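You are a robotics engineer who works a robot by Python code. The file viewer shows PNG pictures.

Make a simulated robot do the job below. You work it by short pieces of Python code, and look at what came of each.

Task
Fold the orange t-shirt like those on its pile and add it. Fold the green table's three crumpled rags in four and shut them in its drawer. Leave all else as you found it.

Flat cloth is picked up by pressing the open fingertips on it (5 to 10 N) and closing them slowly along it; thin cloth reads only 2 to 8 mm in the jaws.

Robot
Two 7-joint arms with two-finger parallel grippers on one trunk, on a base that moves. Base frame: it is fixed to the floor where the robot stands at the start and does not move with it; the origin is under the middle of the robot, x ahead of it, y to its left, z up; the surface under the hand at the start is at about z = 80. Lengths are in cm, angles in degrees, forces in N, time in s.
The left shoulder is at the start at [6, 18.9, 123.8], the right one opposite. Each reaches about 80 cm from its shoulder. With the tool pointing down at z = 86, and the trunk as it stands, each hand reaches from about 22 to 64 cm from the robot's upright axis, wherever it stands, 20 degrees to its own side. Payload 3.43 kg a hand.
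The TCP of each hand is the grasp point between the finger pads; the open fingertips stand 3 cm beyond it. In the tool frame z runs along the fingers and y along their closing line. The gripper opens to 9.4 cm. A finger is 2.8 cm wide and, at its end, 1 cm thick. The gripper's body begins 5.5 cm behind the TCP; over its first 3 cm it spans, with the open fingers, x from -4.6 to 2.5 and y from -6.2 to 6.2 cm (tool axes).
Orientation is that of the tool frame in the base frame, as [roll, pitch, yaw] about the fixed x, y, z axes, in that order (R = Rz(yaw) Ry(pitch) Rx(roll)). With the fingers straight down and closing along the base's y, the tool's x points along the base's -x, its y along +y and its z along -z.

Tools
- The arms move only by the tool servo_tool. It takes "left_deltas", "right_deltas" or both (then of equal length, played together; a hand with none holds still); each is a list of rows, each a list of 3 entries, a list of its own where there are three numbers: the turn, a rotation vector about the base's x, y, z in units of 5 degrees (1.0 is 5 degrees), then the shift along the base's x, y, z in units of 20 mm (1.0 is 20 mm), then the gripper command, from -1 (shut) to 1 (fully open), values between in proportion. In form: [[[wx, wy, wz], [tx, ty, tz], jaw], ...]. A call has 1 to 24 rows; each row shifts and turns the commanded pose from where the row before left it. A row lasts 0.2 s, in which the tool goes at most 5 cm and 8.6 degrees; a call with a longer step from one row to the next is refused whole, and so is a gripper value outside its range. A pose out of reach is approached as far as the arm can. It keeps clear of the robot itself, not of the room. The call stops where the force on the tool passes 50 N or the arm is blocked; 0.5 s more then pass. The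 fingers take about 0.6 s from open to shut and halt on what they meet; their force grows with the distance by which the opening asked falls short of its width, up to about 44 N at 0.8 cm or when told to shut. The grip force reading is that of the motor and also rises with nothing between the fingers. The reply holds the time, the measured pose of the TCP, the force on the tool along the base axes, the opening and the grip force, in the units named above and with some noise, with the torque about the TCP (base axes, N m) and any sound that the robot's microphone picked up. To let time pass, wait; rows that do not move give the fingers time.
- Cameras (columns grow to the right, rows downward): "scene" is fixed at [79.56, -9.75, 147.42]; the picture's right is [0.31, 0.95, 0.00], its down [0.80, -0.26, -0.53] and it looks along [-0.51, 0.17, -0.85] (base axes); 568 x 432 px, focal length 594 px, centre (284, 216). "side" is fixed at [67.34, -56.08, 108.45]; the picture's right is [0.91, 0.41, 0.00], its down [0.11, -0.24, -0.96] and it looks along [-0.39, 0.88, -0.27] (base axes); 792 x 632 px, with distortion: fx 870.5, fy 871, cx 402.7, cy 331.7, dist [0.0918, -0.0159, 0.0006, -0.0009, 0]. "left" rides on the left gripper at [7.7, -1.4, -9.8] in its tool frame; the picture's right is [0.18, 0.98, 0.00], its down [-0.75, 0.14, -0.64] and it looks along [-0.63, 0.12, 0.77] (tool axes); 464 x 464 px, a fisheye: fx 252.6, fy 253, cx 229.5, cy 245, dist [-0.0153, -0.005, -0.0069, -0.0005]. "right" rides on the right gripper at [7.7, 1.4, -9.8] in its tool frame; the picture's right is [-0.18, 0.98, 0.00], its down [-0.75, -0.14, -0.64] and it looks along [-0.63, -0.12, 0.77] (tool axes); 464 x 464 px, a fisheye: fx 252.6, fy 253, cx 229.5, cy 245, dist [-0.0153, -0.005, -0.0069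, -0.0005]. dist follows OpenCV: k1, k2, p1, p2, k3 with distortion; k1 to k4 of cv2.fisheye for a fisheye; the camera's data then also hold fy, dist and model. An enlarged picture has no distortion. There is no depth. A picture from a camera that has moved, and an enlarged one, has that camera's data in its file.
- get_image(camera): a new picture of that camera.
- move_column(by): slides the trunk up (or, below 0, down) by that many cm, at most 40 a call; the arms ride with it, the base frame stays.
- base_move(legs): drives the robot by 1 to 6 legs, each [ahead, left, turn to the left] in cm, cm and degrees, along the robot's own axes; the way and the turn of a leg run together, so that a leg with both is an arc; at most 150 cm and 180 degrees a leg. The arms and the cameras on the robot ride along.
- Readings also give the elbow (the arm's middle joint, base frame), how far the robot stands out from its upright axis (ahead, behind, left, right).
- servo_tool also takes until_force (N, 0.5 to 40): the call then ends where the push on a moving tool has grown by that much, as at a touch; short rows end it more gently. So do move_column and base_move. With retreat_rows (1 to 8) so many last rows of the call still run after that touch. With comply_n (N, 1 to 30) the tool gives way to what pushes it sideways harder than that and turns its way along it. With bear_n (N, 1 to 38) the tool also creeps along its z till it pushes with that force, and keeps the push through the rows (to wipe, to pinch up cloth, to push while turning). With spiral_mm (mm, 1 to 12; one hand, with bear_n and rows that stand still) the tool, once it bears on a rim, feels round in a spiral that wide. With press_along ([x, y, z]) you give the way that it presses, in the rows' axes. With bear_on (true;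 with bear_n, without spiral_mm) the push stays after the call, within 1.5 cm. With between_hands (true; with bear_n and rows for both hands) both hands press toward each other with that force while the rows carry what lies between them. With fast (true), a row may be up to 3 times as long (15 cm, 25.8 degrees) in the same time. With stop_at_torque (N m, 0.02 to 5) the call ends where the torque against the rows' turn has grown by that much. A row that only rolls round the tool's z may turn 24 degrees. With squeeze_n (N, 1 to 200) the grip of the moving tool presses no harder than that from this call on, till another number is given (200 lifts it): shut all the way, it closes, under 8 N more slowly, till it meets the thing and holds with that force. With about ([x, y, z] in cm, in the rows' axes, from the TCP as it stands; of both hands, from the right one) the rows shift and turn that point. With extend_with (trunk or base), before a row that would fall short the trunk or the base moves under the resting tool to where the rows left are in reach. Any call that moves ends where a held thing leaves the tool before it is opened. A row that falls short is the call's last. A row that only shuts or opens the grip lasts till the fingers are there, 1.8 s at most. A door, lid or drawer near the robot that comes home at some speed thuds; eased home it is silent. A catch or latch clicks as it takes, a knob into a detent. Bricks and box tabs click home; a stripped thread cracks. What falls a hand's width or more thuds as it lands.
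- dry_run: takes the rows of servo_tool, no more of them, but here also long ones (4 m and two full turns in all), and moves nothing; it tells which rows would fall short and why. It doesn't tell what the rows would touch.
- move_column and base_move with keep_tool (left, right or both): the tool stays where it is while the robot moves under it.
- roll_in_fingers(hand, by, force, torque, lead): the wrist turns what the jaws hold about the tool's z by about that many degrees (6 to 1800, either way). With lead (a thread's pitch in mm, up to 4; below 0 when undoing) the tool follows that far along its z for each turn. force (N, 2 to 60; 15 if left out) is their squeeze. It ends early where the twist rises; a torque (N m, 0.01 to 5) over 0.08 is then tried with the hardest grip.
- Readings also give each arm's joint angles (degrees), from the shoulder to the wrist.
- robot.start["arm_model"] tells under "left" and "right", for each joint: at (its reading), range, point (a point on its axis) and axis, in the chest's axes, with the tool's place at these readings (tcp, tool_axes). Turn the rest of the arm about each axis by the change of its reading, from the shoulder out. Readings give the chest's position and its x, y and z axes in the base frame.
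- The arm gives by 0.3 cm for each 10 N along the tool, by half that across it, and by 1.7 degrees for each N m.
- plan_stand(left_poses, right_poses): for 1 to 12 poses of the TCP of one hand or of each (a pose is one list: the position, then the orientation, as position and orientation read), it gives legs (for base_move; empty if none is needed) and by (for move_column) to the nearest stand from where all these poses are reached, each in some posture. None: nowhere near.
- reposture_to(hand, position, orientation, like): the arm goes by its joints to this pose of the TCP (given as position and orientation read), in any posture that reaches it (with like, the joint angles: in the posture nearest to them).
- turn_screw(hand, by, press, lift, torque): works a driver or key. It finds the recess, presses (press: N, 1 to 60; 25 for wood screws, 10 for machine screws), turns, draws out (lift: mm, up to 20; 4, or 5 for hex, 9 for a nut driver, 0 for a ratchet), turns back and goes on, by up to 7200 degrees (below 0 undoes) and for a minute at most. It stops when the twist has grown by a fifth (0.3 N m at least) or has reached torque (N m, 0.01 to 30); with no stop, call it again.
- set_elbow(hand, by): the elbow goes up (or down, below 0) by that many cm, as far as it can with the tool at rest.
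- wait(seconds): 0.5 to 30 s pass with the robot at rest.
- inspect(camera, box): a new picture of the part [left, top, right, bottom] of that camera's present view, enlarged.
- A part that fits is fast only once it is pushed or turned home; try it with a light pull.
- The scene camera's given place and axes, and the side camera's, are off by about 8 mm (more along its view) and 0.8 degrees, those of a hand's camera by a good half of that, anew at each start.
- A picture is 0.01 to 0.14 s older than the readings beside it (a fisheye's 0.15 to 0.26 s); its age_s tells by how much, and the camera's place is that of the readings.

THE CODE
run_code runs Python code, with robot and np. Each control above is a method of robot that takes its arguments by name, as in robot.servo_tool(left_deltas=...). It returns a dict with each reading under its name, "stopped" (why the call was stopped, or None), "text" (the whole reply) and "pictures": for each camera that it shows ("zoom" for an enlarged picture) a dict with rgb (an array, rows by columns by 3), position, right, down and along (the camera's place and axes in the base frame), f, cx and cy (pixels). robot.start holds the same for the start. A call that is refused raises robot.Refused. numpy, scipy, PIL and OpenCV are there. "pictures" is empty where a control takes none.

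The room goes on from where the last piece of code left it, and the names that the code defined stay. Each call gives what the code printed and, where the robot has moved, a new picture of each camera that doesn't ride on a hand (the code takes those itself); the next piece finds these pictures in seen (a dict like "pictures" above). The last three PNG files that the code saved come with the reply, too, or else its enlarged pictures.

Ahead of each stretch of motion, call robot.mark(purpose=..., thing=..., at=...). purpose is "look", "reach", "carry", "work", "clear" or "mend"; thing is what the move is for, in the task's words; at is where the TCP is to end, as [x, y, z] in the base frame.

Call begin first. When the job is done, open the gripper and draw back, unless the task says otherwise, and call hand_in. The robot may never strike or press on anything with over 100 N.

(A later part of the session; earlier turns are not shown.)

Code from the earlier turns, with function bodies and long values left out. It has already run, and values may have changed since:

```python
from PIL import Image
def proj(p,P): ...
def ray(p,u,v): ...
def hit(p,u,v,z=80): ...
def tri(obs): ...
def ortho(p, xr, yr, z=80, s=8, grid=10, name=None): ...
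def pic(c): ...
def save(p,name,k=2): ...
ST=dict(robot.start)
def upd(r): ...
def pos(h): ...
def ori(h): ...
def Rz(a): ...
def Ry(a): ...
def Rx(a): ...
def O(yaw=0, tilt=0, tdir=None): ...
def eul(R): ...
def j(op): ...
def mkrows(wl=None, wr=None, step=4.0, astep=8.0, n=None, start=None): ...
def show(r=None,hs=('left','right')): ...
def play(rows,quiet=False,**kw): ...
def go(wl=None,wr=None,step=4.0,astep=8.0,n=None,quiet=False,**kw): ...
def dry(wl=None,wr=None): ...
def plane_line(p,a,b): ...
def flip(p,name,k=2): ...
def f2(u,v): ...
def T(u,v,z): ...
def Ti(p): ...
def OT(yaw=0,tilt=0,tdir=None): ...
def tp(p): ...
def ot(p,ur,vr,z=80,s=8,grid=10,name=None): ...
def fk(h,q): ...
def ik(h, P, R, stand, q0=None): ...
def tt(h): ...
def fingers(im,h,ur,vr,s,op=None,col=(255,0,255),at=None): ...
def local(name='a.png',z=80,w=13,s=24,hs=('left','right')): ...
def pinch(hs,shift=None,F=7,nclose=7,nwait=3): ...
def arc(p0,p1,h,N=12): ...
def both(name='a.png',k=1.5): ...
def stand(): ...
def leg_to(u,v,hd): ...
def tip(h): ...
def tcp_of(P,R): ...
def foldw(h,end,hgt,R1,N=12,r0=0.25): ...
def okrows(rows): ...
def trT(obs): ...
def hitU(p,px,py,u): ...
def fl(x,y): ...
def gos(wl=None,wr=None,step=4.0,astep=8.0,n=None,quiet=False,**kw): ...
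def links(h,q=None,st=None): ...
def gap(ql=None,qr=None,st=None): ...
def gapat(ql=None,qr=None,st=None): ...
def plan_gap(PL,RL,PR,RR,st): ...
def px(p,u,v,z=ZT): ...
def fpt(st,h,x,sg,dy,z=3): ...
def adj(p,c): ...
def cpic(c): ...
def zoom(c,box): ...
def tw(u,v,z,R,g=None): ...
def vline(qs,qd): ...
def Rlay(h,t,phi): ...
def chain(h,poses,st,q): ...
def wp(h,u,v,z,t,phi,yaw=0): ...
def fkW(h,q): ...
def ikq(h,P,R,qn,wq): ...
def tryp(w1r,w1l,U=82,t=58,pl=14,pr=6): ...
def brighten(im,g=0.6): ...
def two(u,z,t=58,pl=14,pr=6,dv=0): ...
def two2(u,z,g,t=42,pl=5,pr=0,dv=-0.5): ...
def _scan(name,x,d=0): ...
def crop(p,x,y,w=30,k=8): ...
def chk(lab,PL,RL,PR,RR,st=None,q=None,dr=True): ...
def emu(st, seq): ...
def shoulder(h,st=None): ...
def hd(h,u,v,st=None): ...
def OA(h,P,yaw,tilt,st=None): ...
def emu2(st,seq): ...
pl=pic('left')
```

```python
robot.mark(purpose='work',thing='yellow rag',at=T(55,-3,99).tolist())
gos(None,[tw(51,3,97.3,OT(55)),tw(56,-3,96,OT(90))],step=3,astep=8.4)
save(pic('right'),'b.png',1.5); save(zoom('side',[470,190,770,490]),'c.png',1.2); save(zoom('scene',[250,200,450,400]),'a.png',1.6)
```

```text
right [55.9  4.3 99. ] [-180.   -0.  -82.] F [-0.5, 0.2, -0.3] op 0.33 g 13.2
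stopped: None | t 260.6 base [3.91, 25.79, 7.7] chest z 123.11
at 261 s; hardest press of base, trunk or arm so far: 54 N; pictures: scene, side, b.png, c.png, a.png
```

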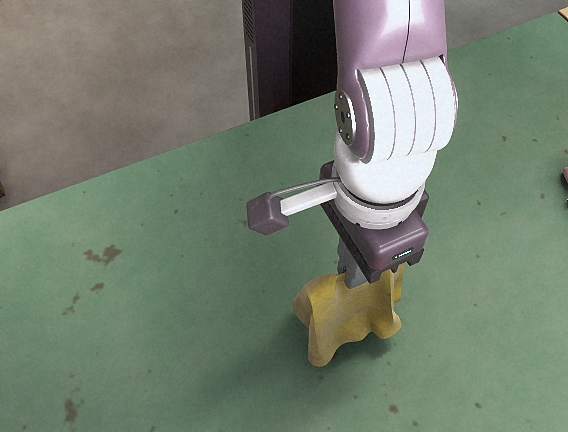

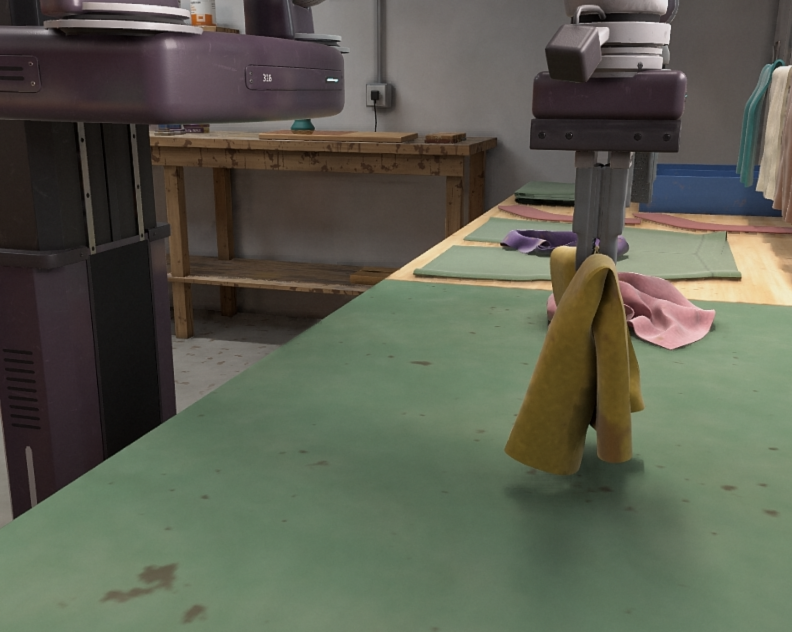

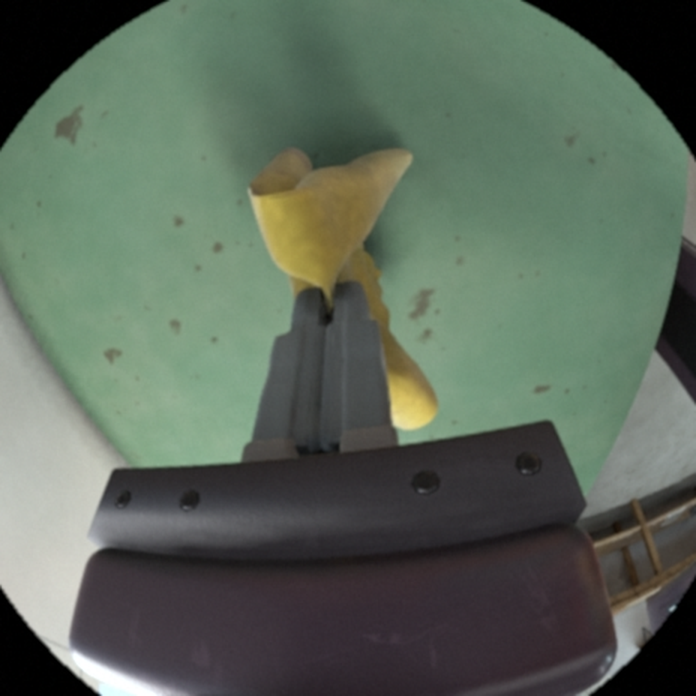

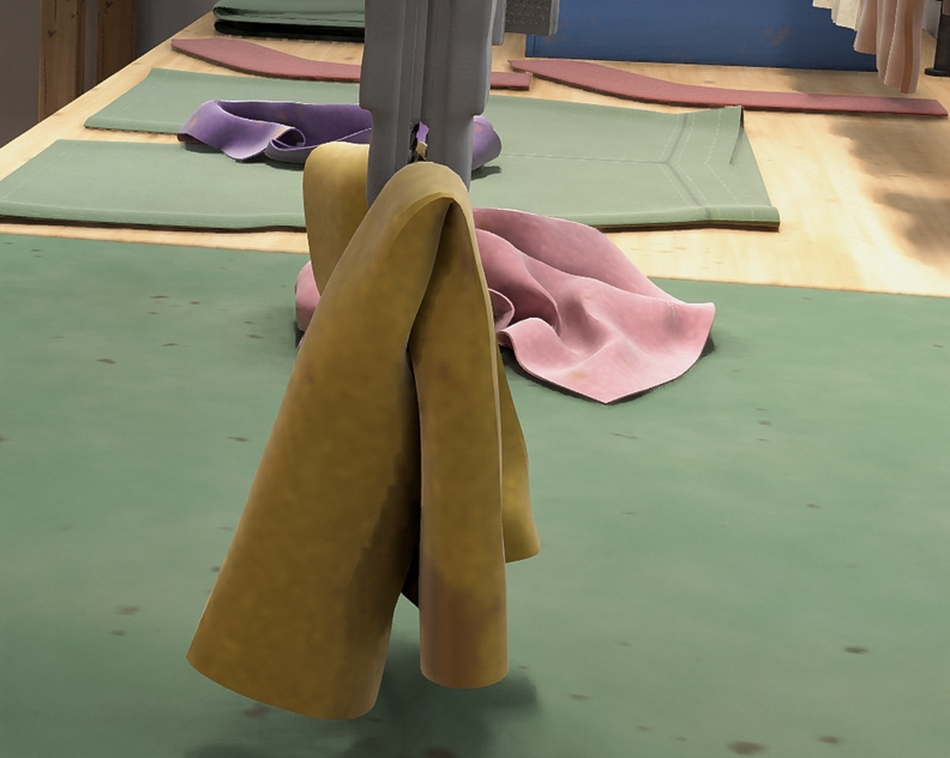

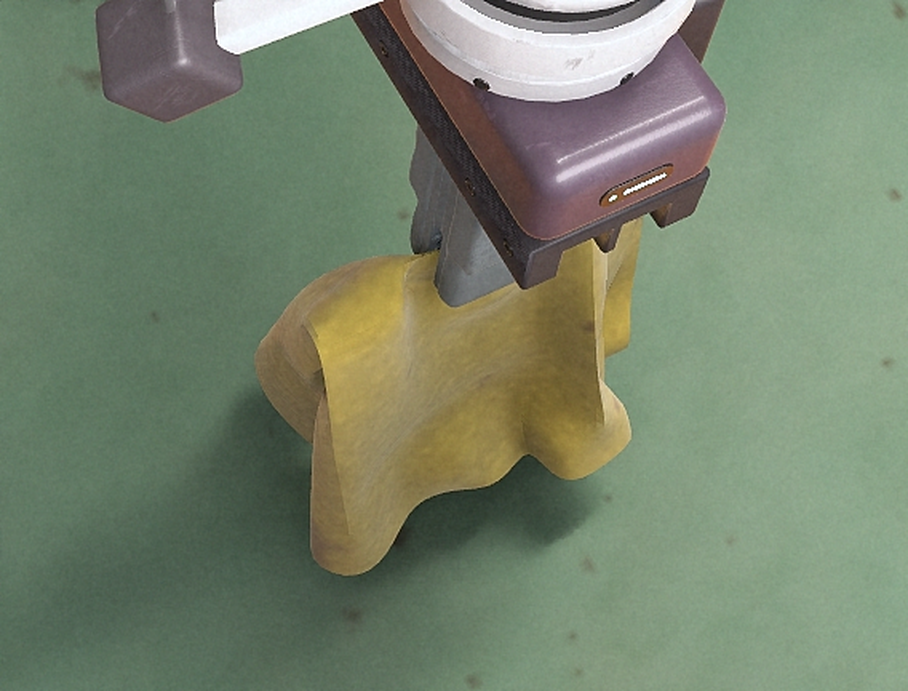

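```python
robot.mark(purpose='work',thing='yellow rag',at=T(42,5,86).tolist())
gos(None,[tw(55.5,-2.5,94,OT(90)),tw(53.5,0,92,OT(90)),tw(50,2.5,89.5,OT(90)),tw(46.5,4.5,87,OT(90))],step=2.0)
save(pic('right'),'b.png',1.5); save(zoom('side',[400,250,700,500]),'c.png',1.2); save(zoom('scene',[260,170,460,370]),'a.png',1.6)
```

```text
right [45.5 10.5 89.9] [180.   0. -83.] F [-0.3, 0.1, -0.2] op 0.33 g 12.8
stopped: None | t 263.9 base [3.91, 25.79, 7.7] chest z 123.11
at 264 s; hardest press of base, trunk or arm so far: 54 N; pictures: scene, side, b.png, c.png, a.png
```

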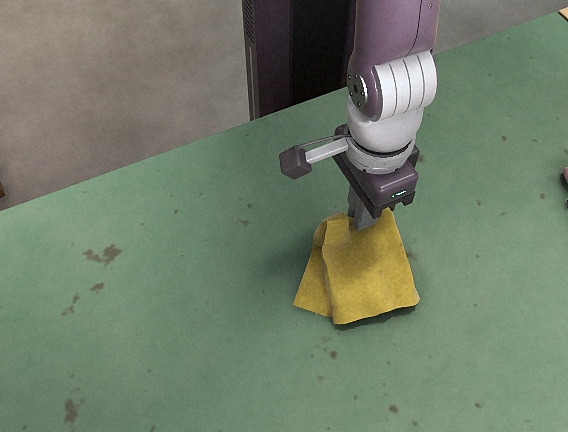

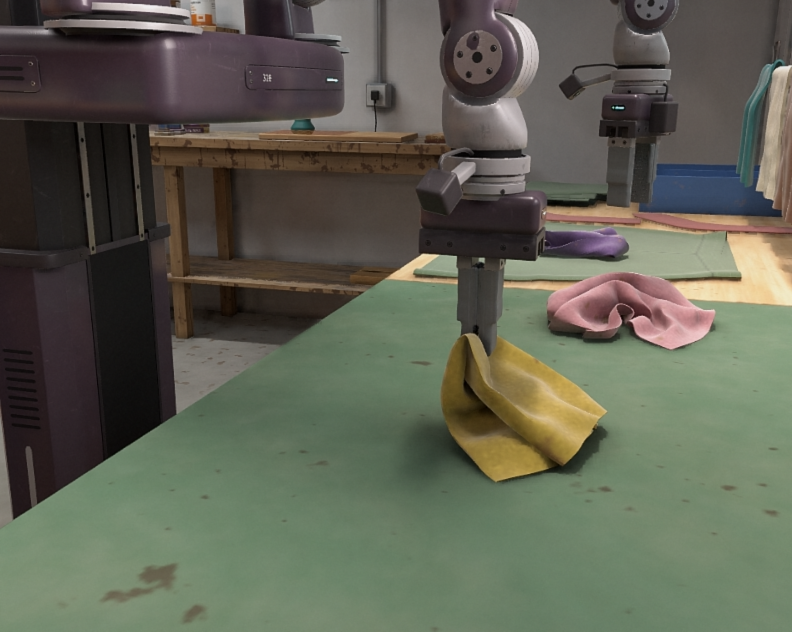

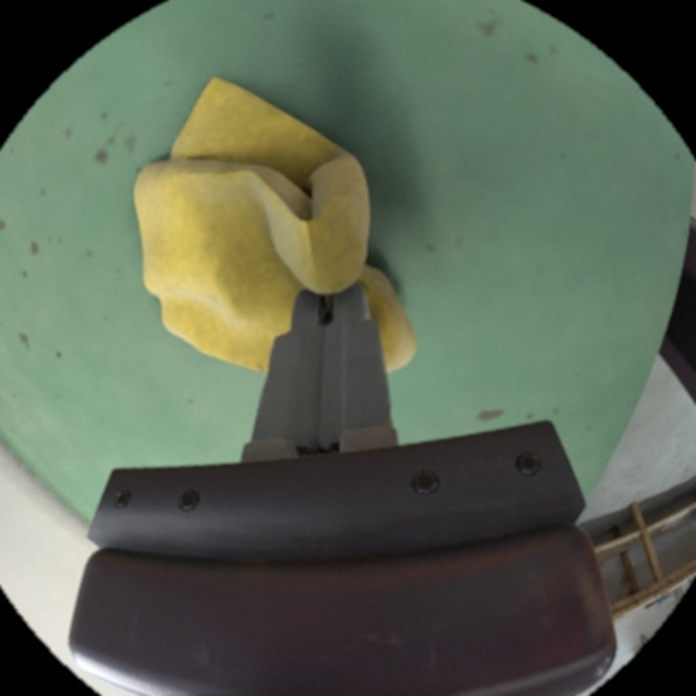

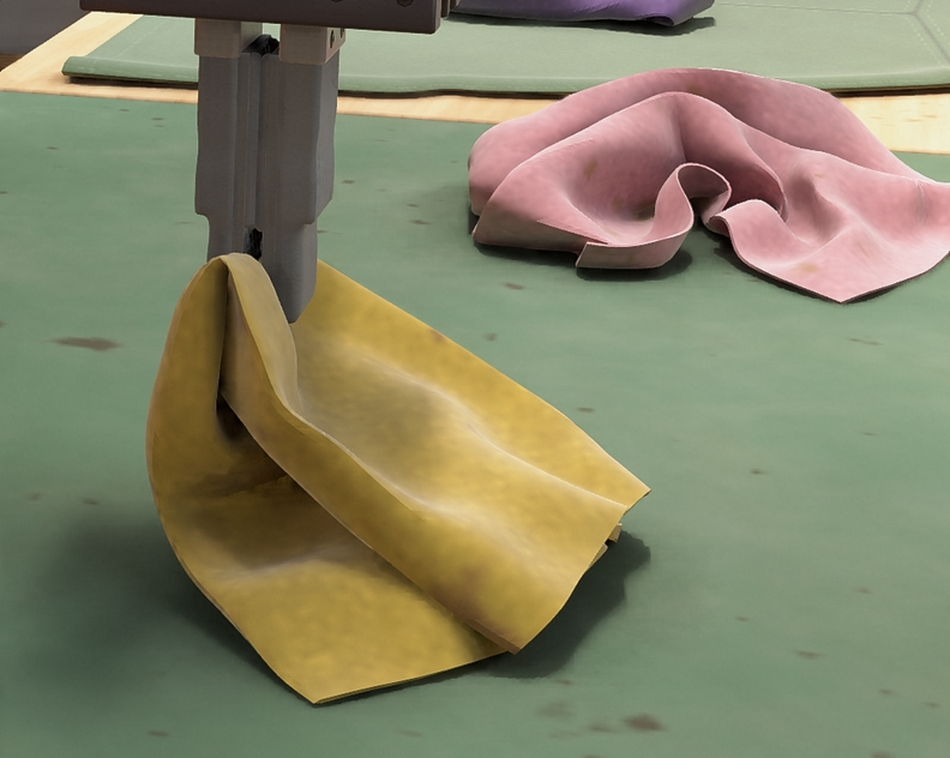

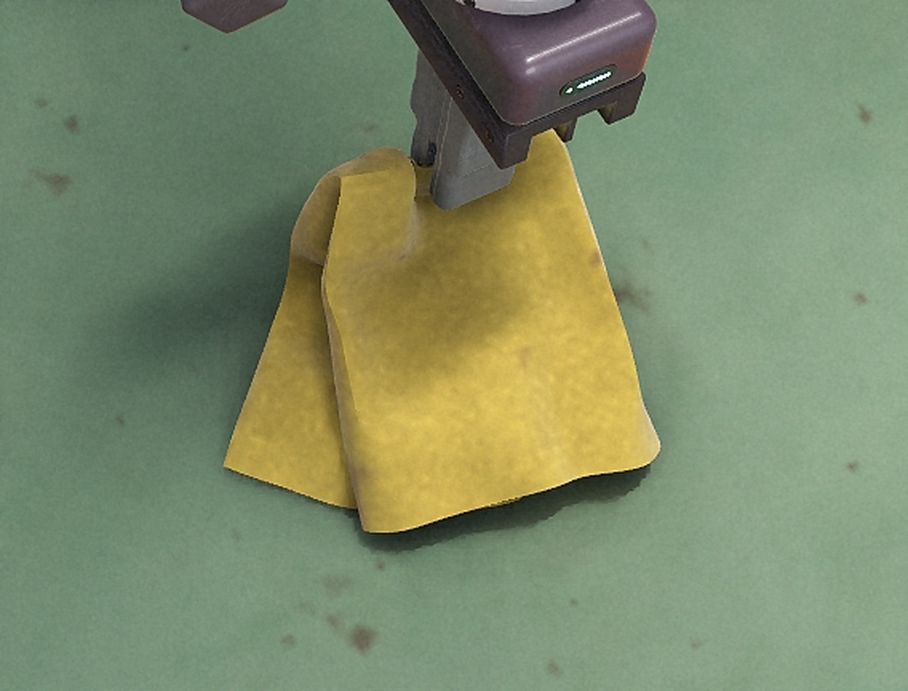

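```python
gos(None,[tw(44,2.5,88.3,OT(92)),tw(40,0.5,88,OT(92)),tw(36.5,-0.3,87.5,OT(92))],step=2.0)
save(pic('right'),'b.png',1.5); save(zoom('side',[270,250,570,500]),'c.png',1.2); save(zoom('scene',[210,120,410,320]),'a.png',1.6)
```

```text
right [36.3  4.4 90.5] [180.  -0. -80.] F [-0.2, -0.1, -0.3] op 0.33 g 13.1
stopped: None | t 265.8 base [3.91, 25.79, 7.7] chest z 123.46
at 266 s; hardest press of base, trunk or arm so far: 54 N; pictures: scene, side, b.png, c.png, a.png
```

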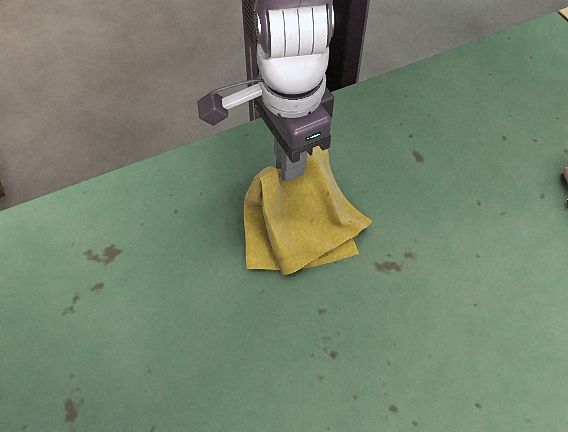

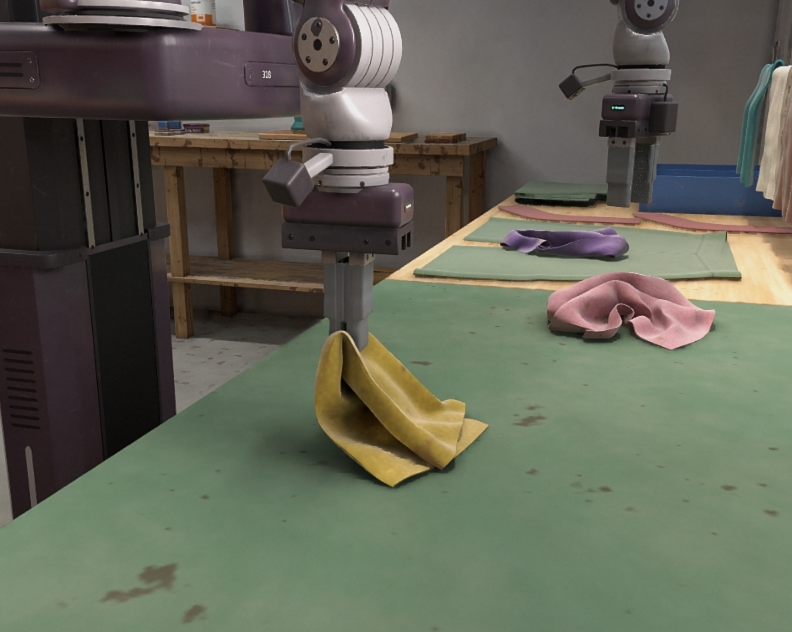

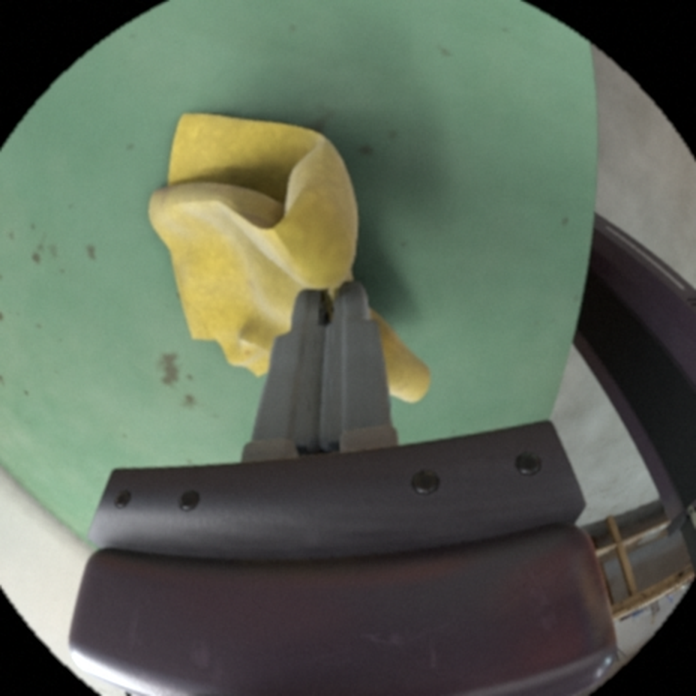

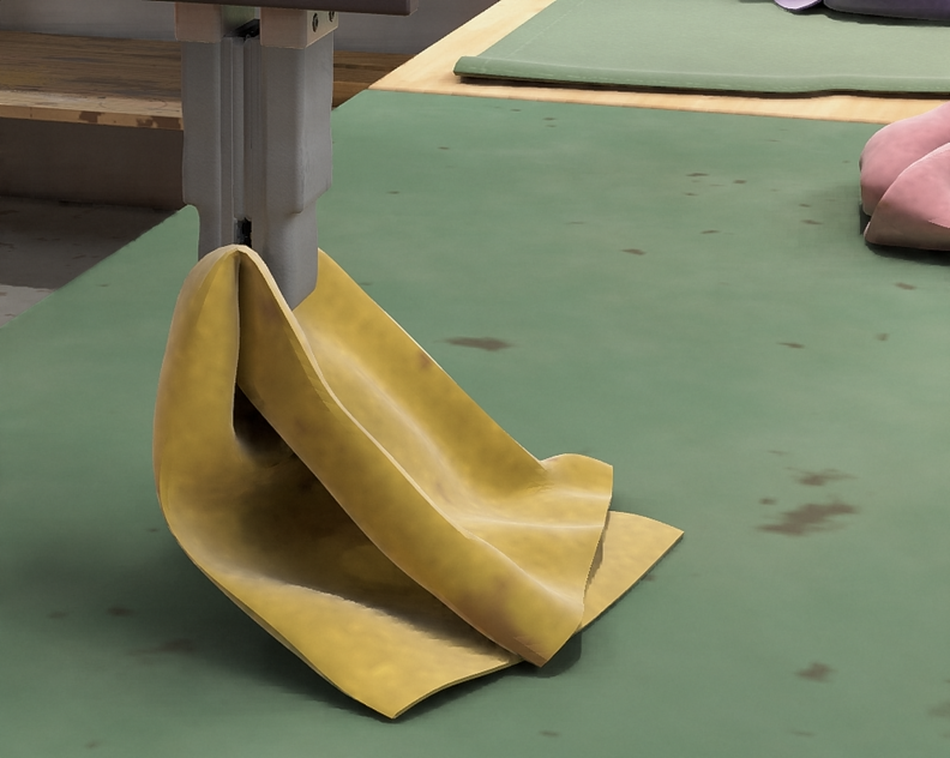

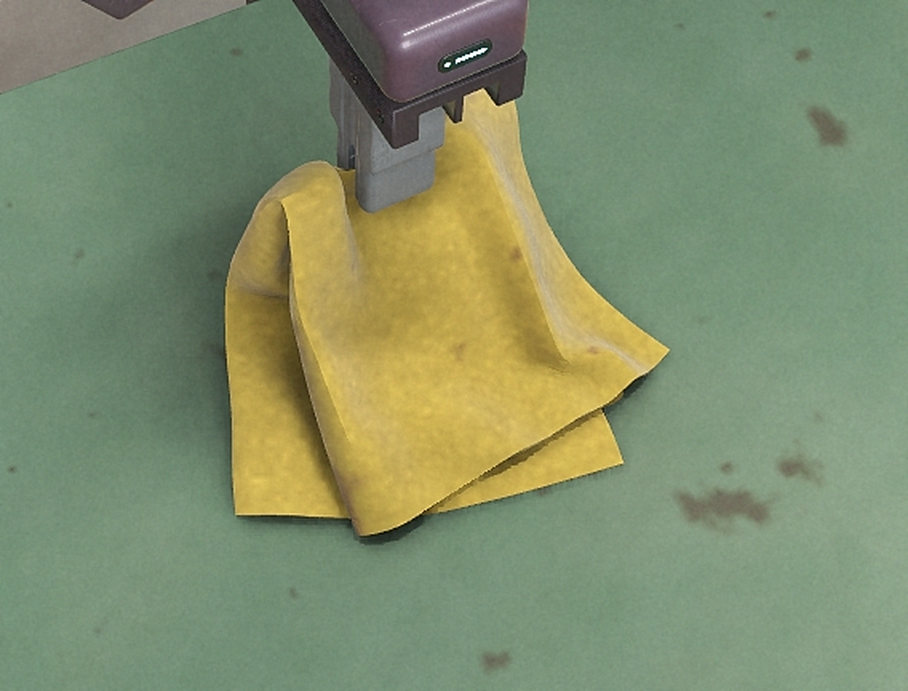

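```python
robot.mark(purpose='mend',thing='yellow rag',at=T(52,0,99).tolist())
gos(None,[tw(44,-0.3,92.5,OT(92)),tw(52,0,96.3,OT(90))],step=2.8)
save(pic('right'),'b.png',1.5); save(zoom('side',[420,200,720,490]),'c.png',1.2); save(zoom('scene',[250,170,450,370]),'a.png',1.6)
```

```text
right [51.5  6.8 99.3] [-180.    0.  -82.] F [-0.4, -0.1, -0.3] op 0.33 g 12.9
stopped: None | t 268.1 base [3.91, 25.79, 7.7] chest z 122.74
at 269 s; hardest press of base, trunk or arm so far: 54 N; pictures: scene, side, b.png, c.png, a.png
```

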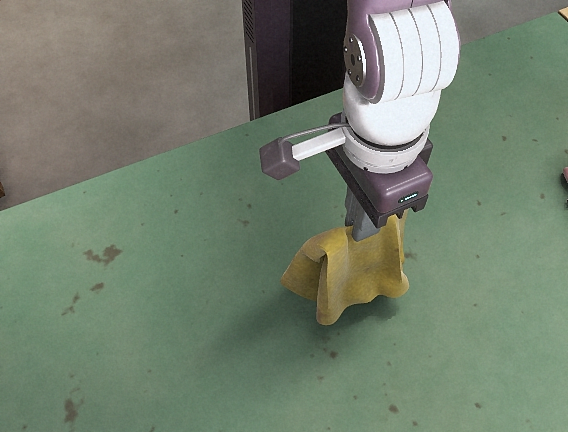

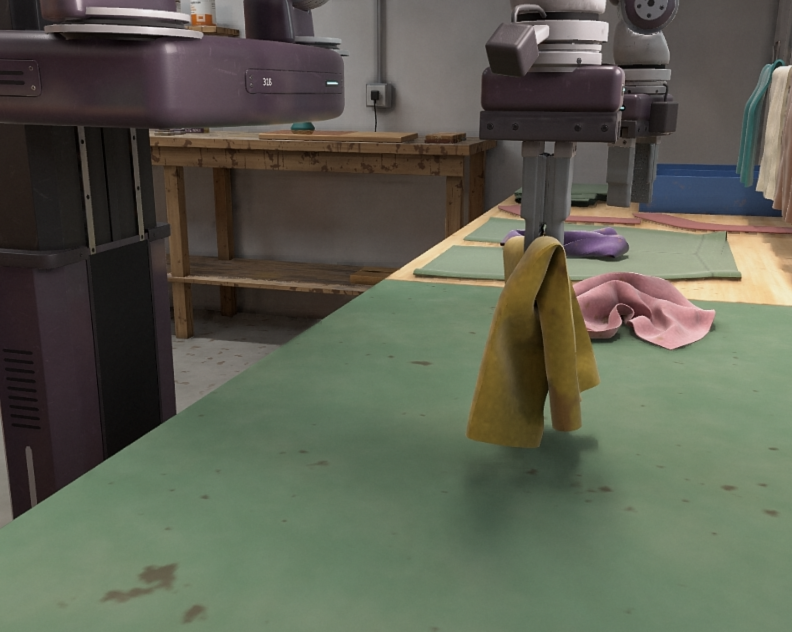

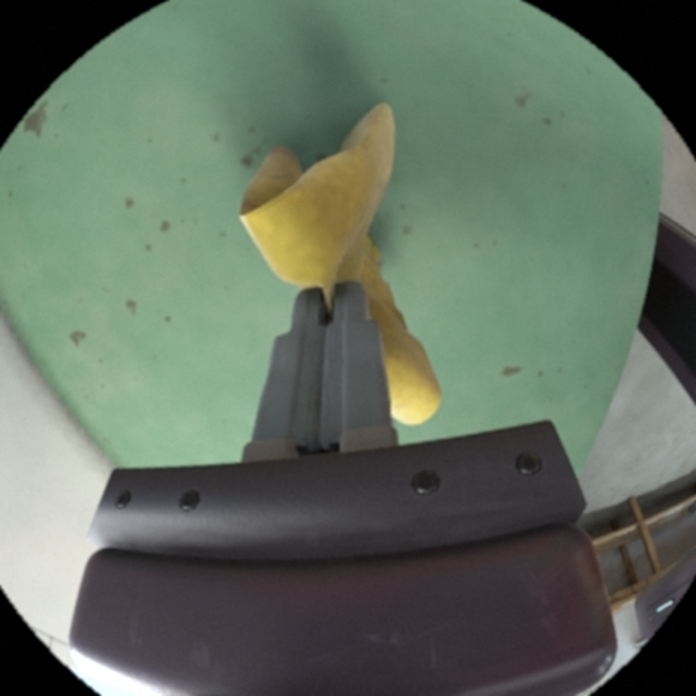

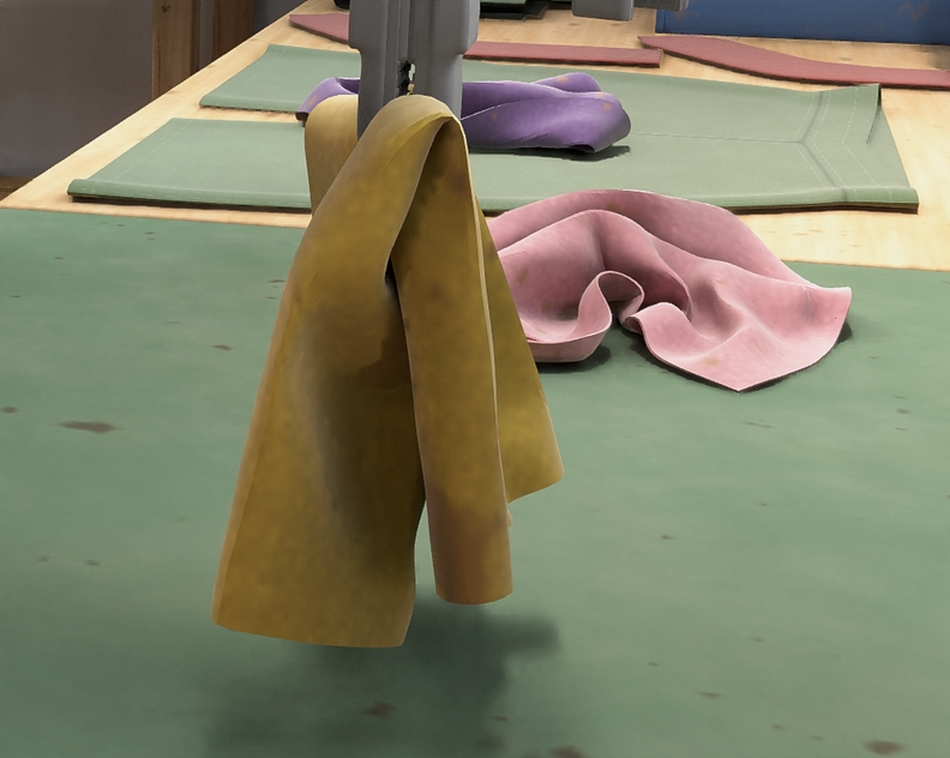

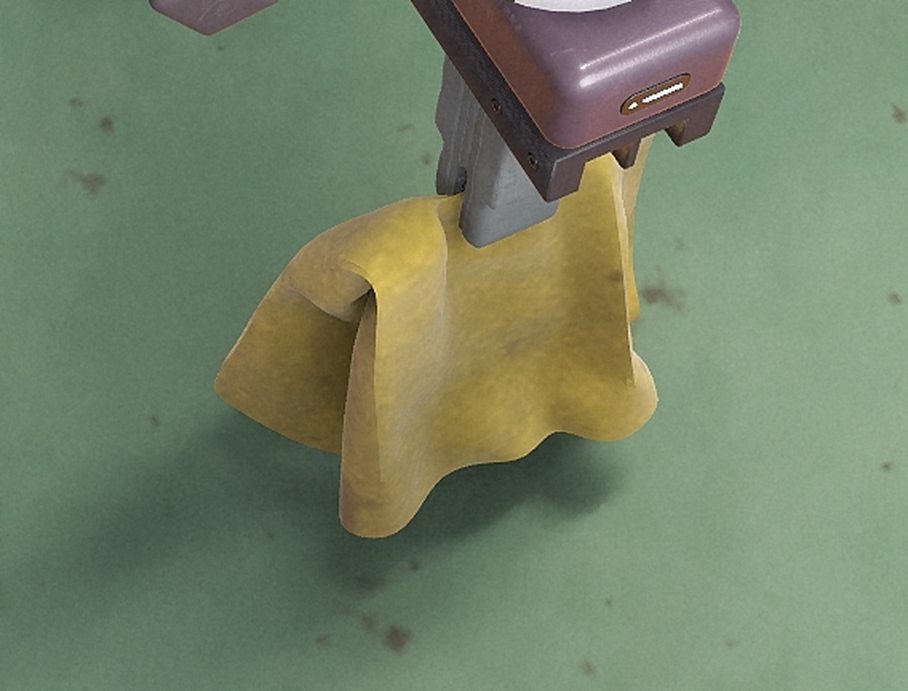

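```python
robot.mark(purpose='work',thing='yellow rag',at=T(37,-1,86).tolist())
gos(None,[tw(51.5,0,94.2,OT(90)),tw(49,-0.6,92,OT(90)),tw(44.5,-1.2,88.5,OT(90)),tw(40,-1.3,85.2,OT(90))],step=2.2)
save(pic('right'),'b.png',1.5); save(zoom('side',[300,270,600,500]),'c.png',1.2); save(zoom('scene',[220,140,420,340]),'a.png',1.6)
```

```text
right [39.8  4.  88.2] [-180.    0.  -82.] F [-0.6, 0.1, -0.2] op 0.33 g 13.0
stopped: None | t 271.5 base [3.91, 25.79, 7.7] chest z 122.33
at 272 s; hardest press of base, trunk or arm so far: 54 N; pictures: scene, side, b.png, c.png, a.png
```

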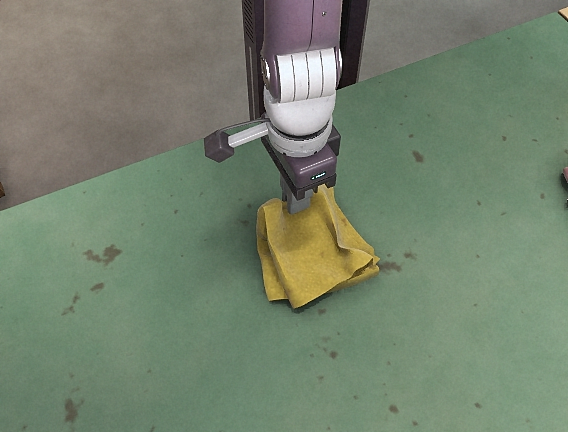

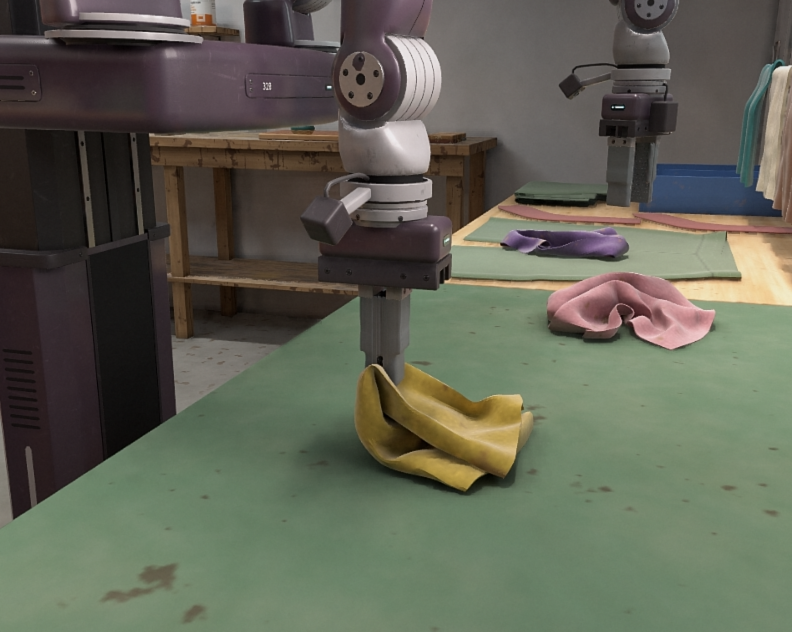

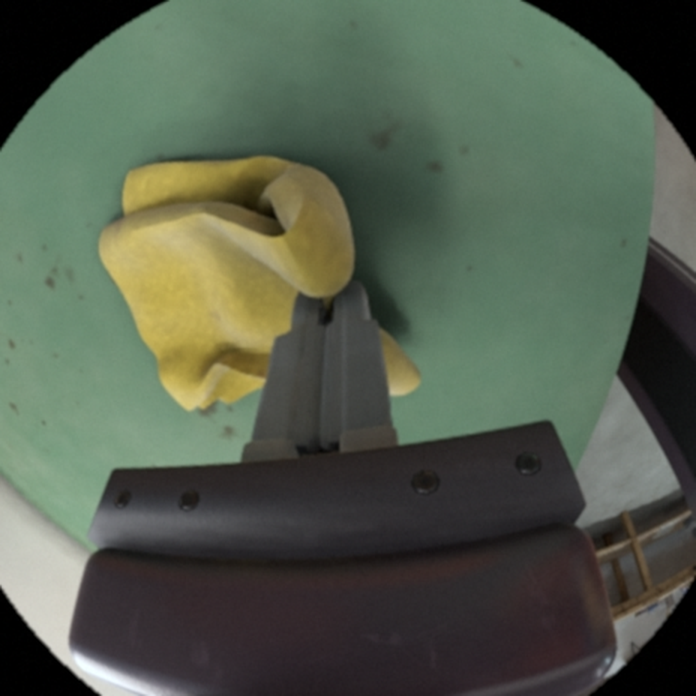

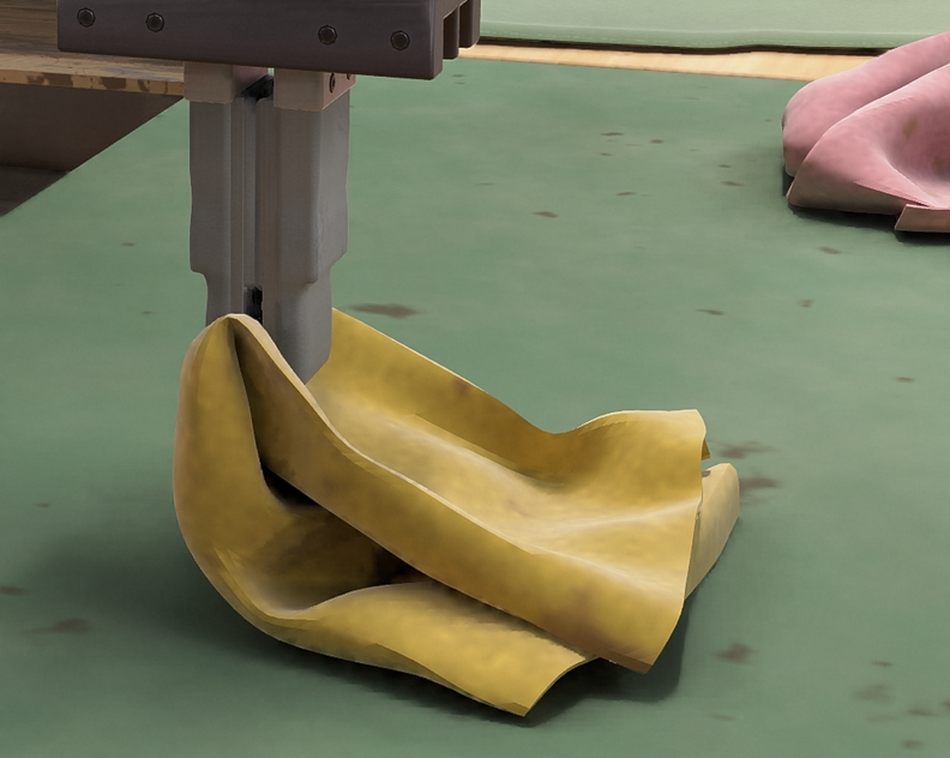

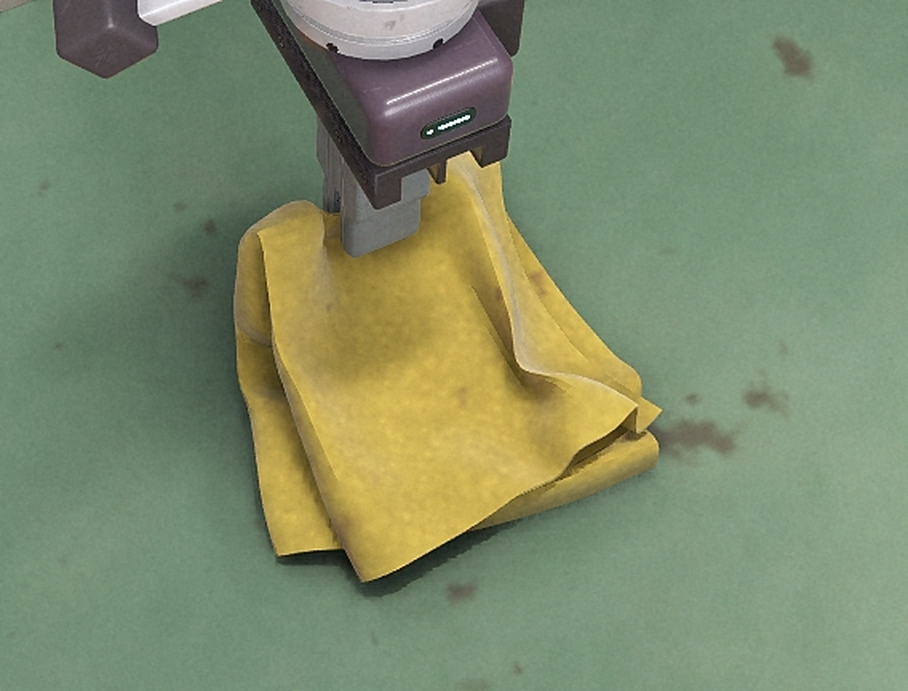

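```python
P1=(34,-1.3,85); P2=(31.5,-1.3,82.6)
gos(None,[tw(*P1,OT(90)),tw(*P2,OT(90))],step=2.0)
save(pic('right'),'b.png',1.5); save(zoom('side',[200,290,500,500]),'c.png',1.2); save(zoom('scene',[190,110,390,310]),'a.png',1.6)
```

```text
right [31.4  2.8 85.5] [180.  -0. -82.] F [-0.3, -0.1, 0.0] op 0.33 g 12.5
stopped: None | t 272.9 base [3.91, 25.79, 7.7] chest z 122.67
at 273 s; hardest press of base, trunk or arm so far: 54 N; pictures: scene, side, b.png, c.png, a.png
```

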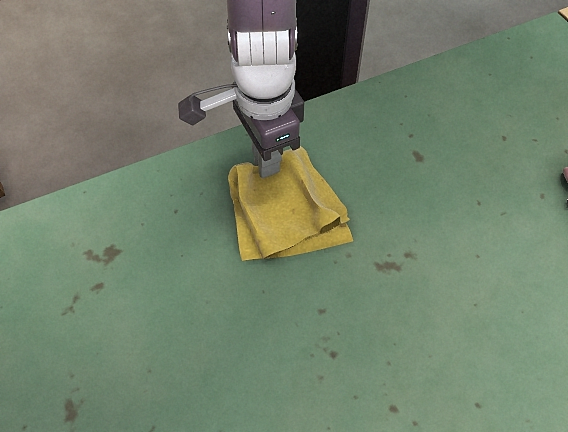

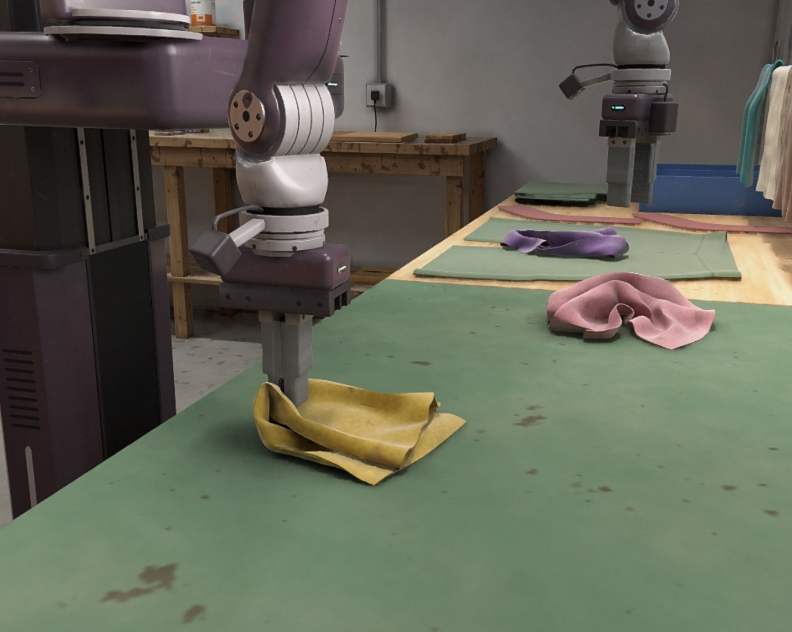

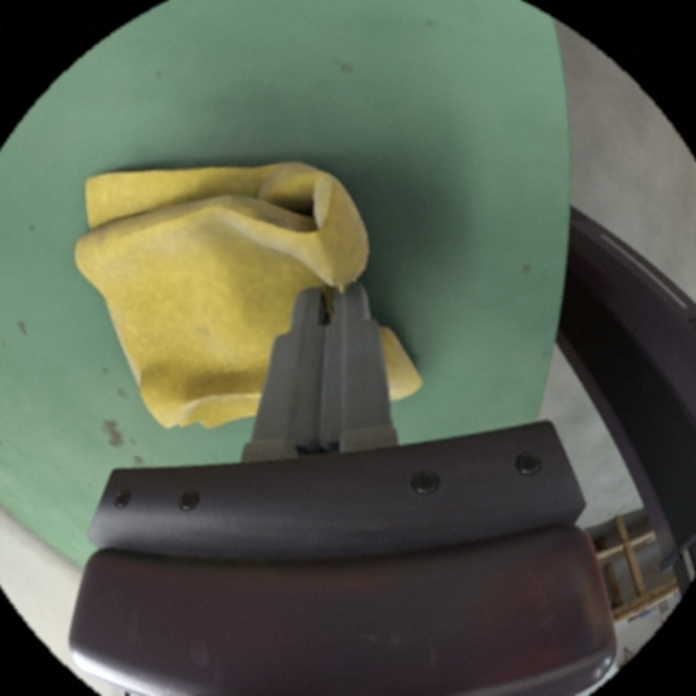

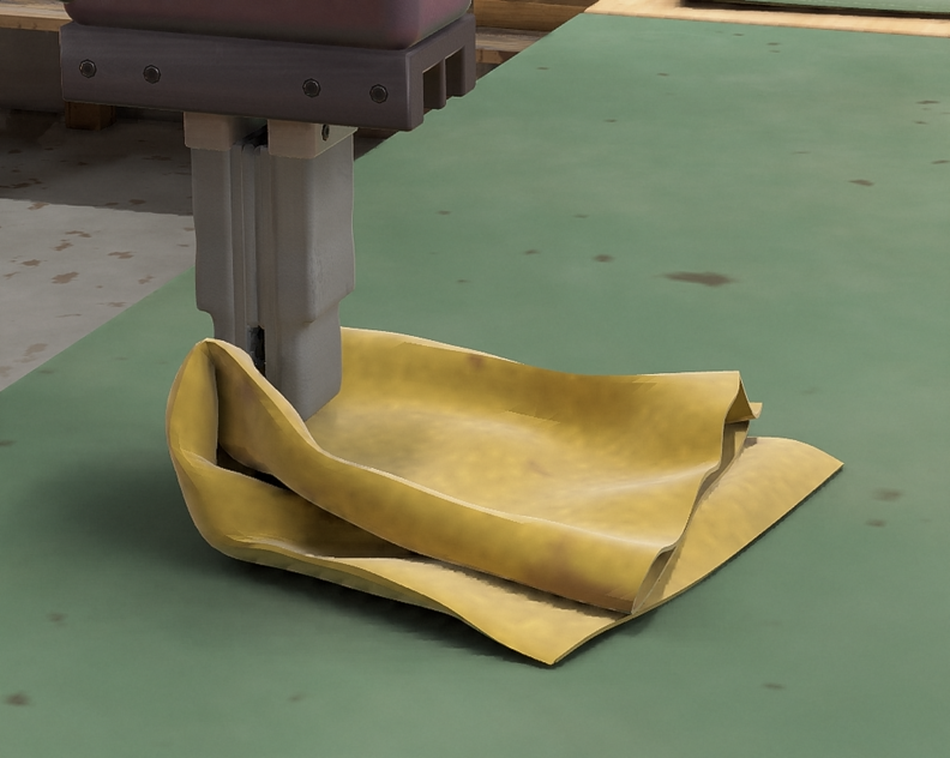

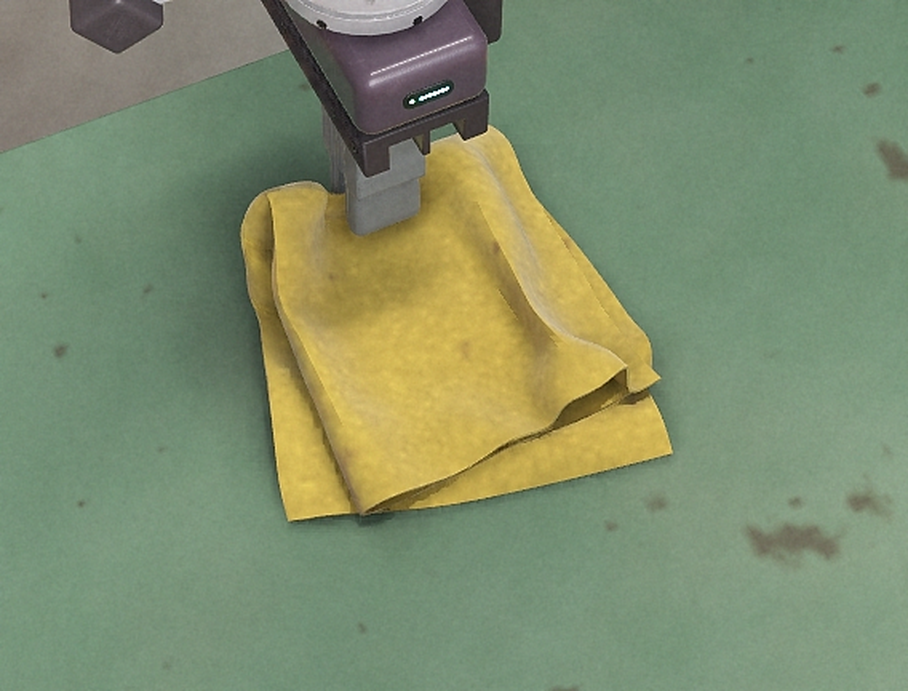

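```python
for tl in (40,30,20):
    P=(29.6,-1.3,81.7); w=[tw(30.8,-1.3,82.3,OA('right',P,90,tl/3)),tw(30.2,-1.3,82,OA('right',P,90,tl*2/3)),tw(*P,OA('right',P,90,tl))]
    print(tl,okrows(mkrows(None,w)))
print(ST['right_joint angles'])
```

```text
right hand would fall short: row 3, 4, 5, 6 (row 3: the arm would meet the robot's body; short by 0.7 cm and 7.0 degrees; the last pose is in reach with the trunk moved by 10.0 cm; with extend_with the robot looks for a place from which the rows are in reach)
40 False
right hand would fall short: row 3, 4, 5, 6 (row 3: the arm would meet the robot's body; short by 0.4 cm and 4.0 degrees; the last pose is in reach with the trunk moved by 10.0 cm; with extend_with the robot looks for a place from which the rows are in reach)
30 False
right hand would fall short: row 2, 3 (row 2: the arm would meet the robot's body; short by 0.4 cm and 3.0 degrees; the last pose is in reach with the trunk moved by 10.0 cm; with extend_with the robot looks for a place from which the rows are in reach)
20 False
[22.9, 30.8, 58.7, 107.6, 0.3, -17.2, -113.2]
at 273 s; hardest press of base, trunk or arm so far: 54 N; pictures: scene, side
```

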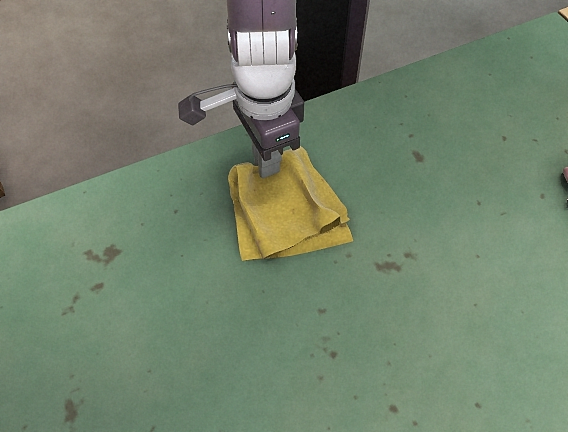

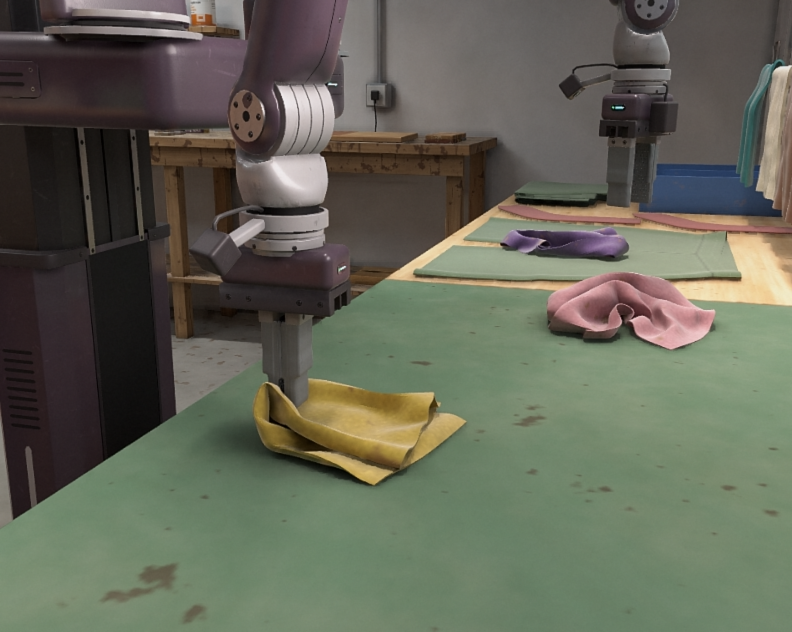

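```python
robot.mark(purpose='clear',thing='yellow rag',at=T(31,0,92).tolist())
gos(None,[tw(30.2,-1.3,81.5,OT(90)),tw(29.2,-1.3,81.7,OT(90),j(4.5)),tw(29.2,-1.3,86,OT(90)),tw(33,4,91,OT(75))],step=2.5,n=[1,3,2,2])
save(pic('right'),'b.png',1.5); save(zoom('side',[200,290,500,500]),'c.png',1.2); save(zoom('scene',[190,110,390,310]),'a.png',1.6)
```

```text
right [32.2  8.4 94.1] [180.   0. -98.] F [-0.6, 0.1, -0.2] op 4.51 g 0.1
stopped: None | t 275.4 base [3.91, 25.79, 7.7] chest z 122.64
at 275 s; hardest press of base, trunk or arm so far: 54 N; pictures: scene, side, b.png, c.png, a.png
```

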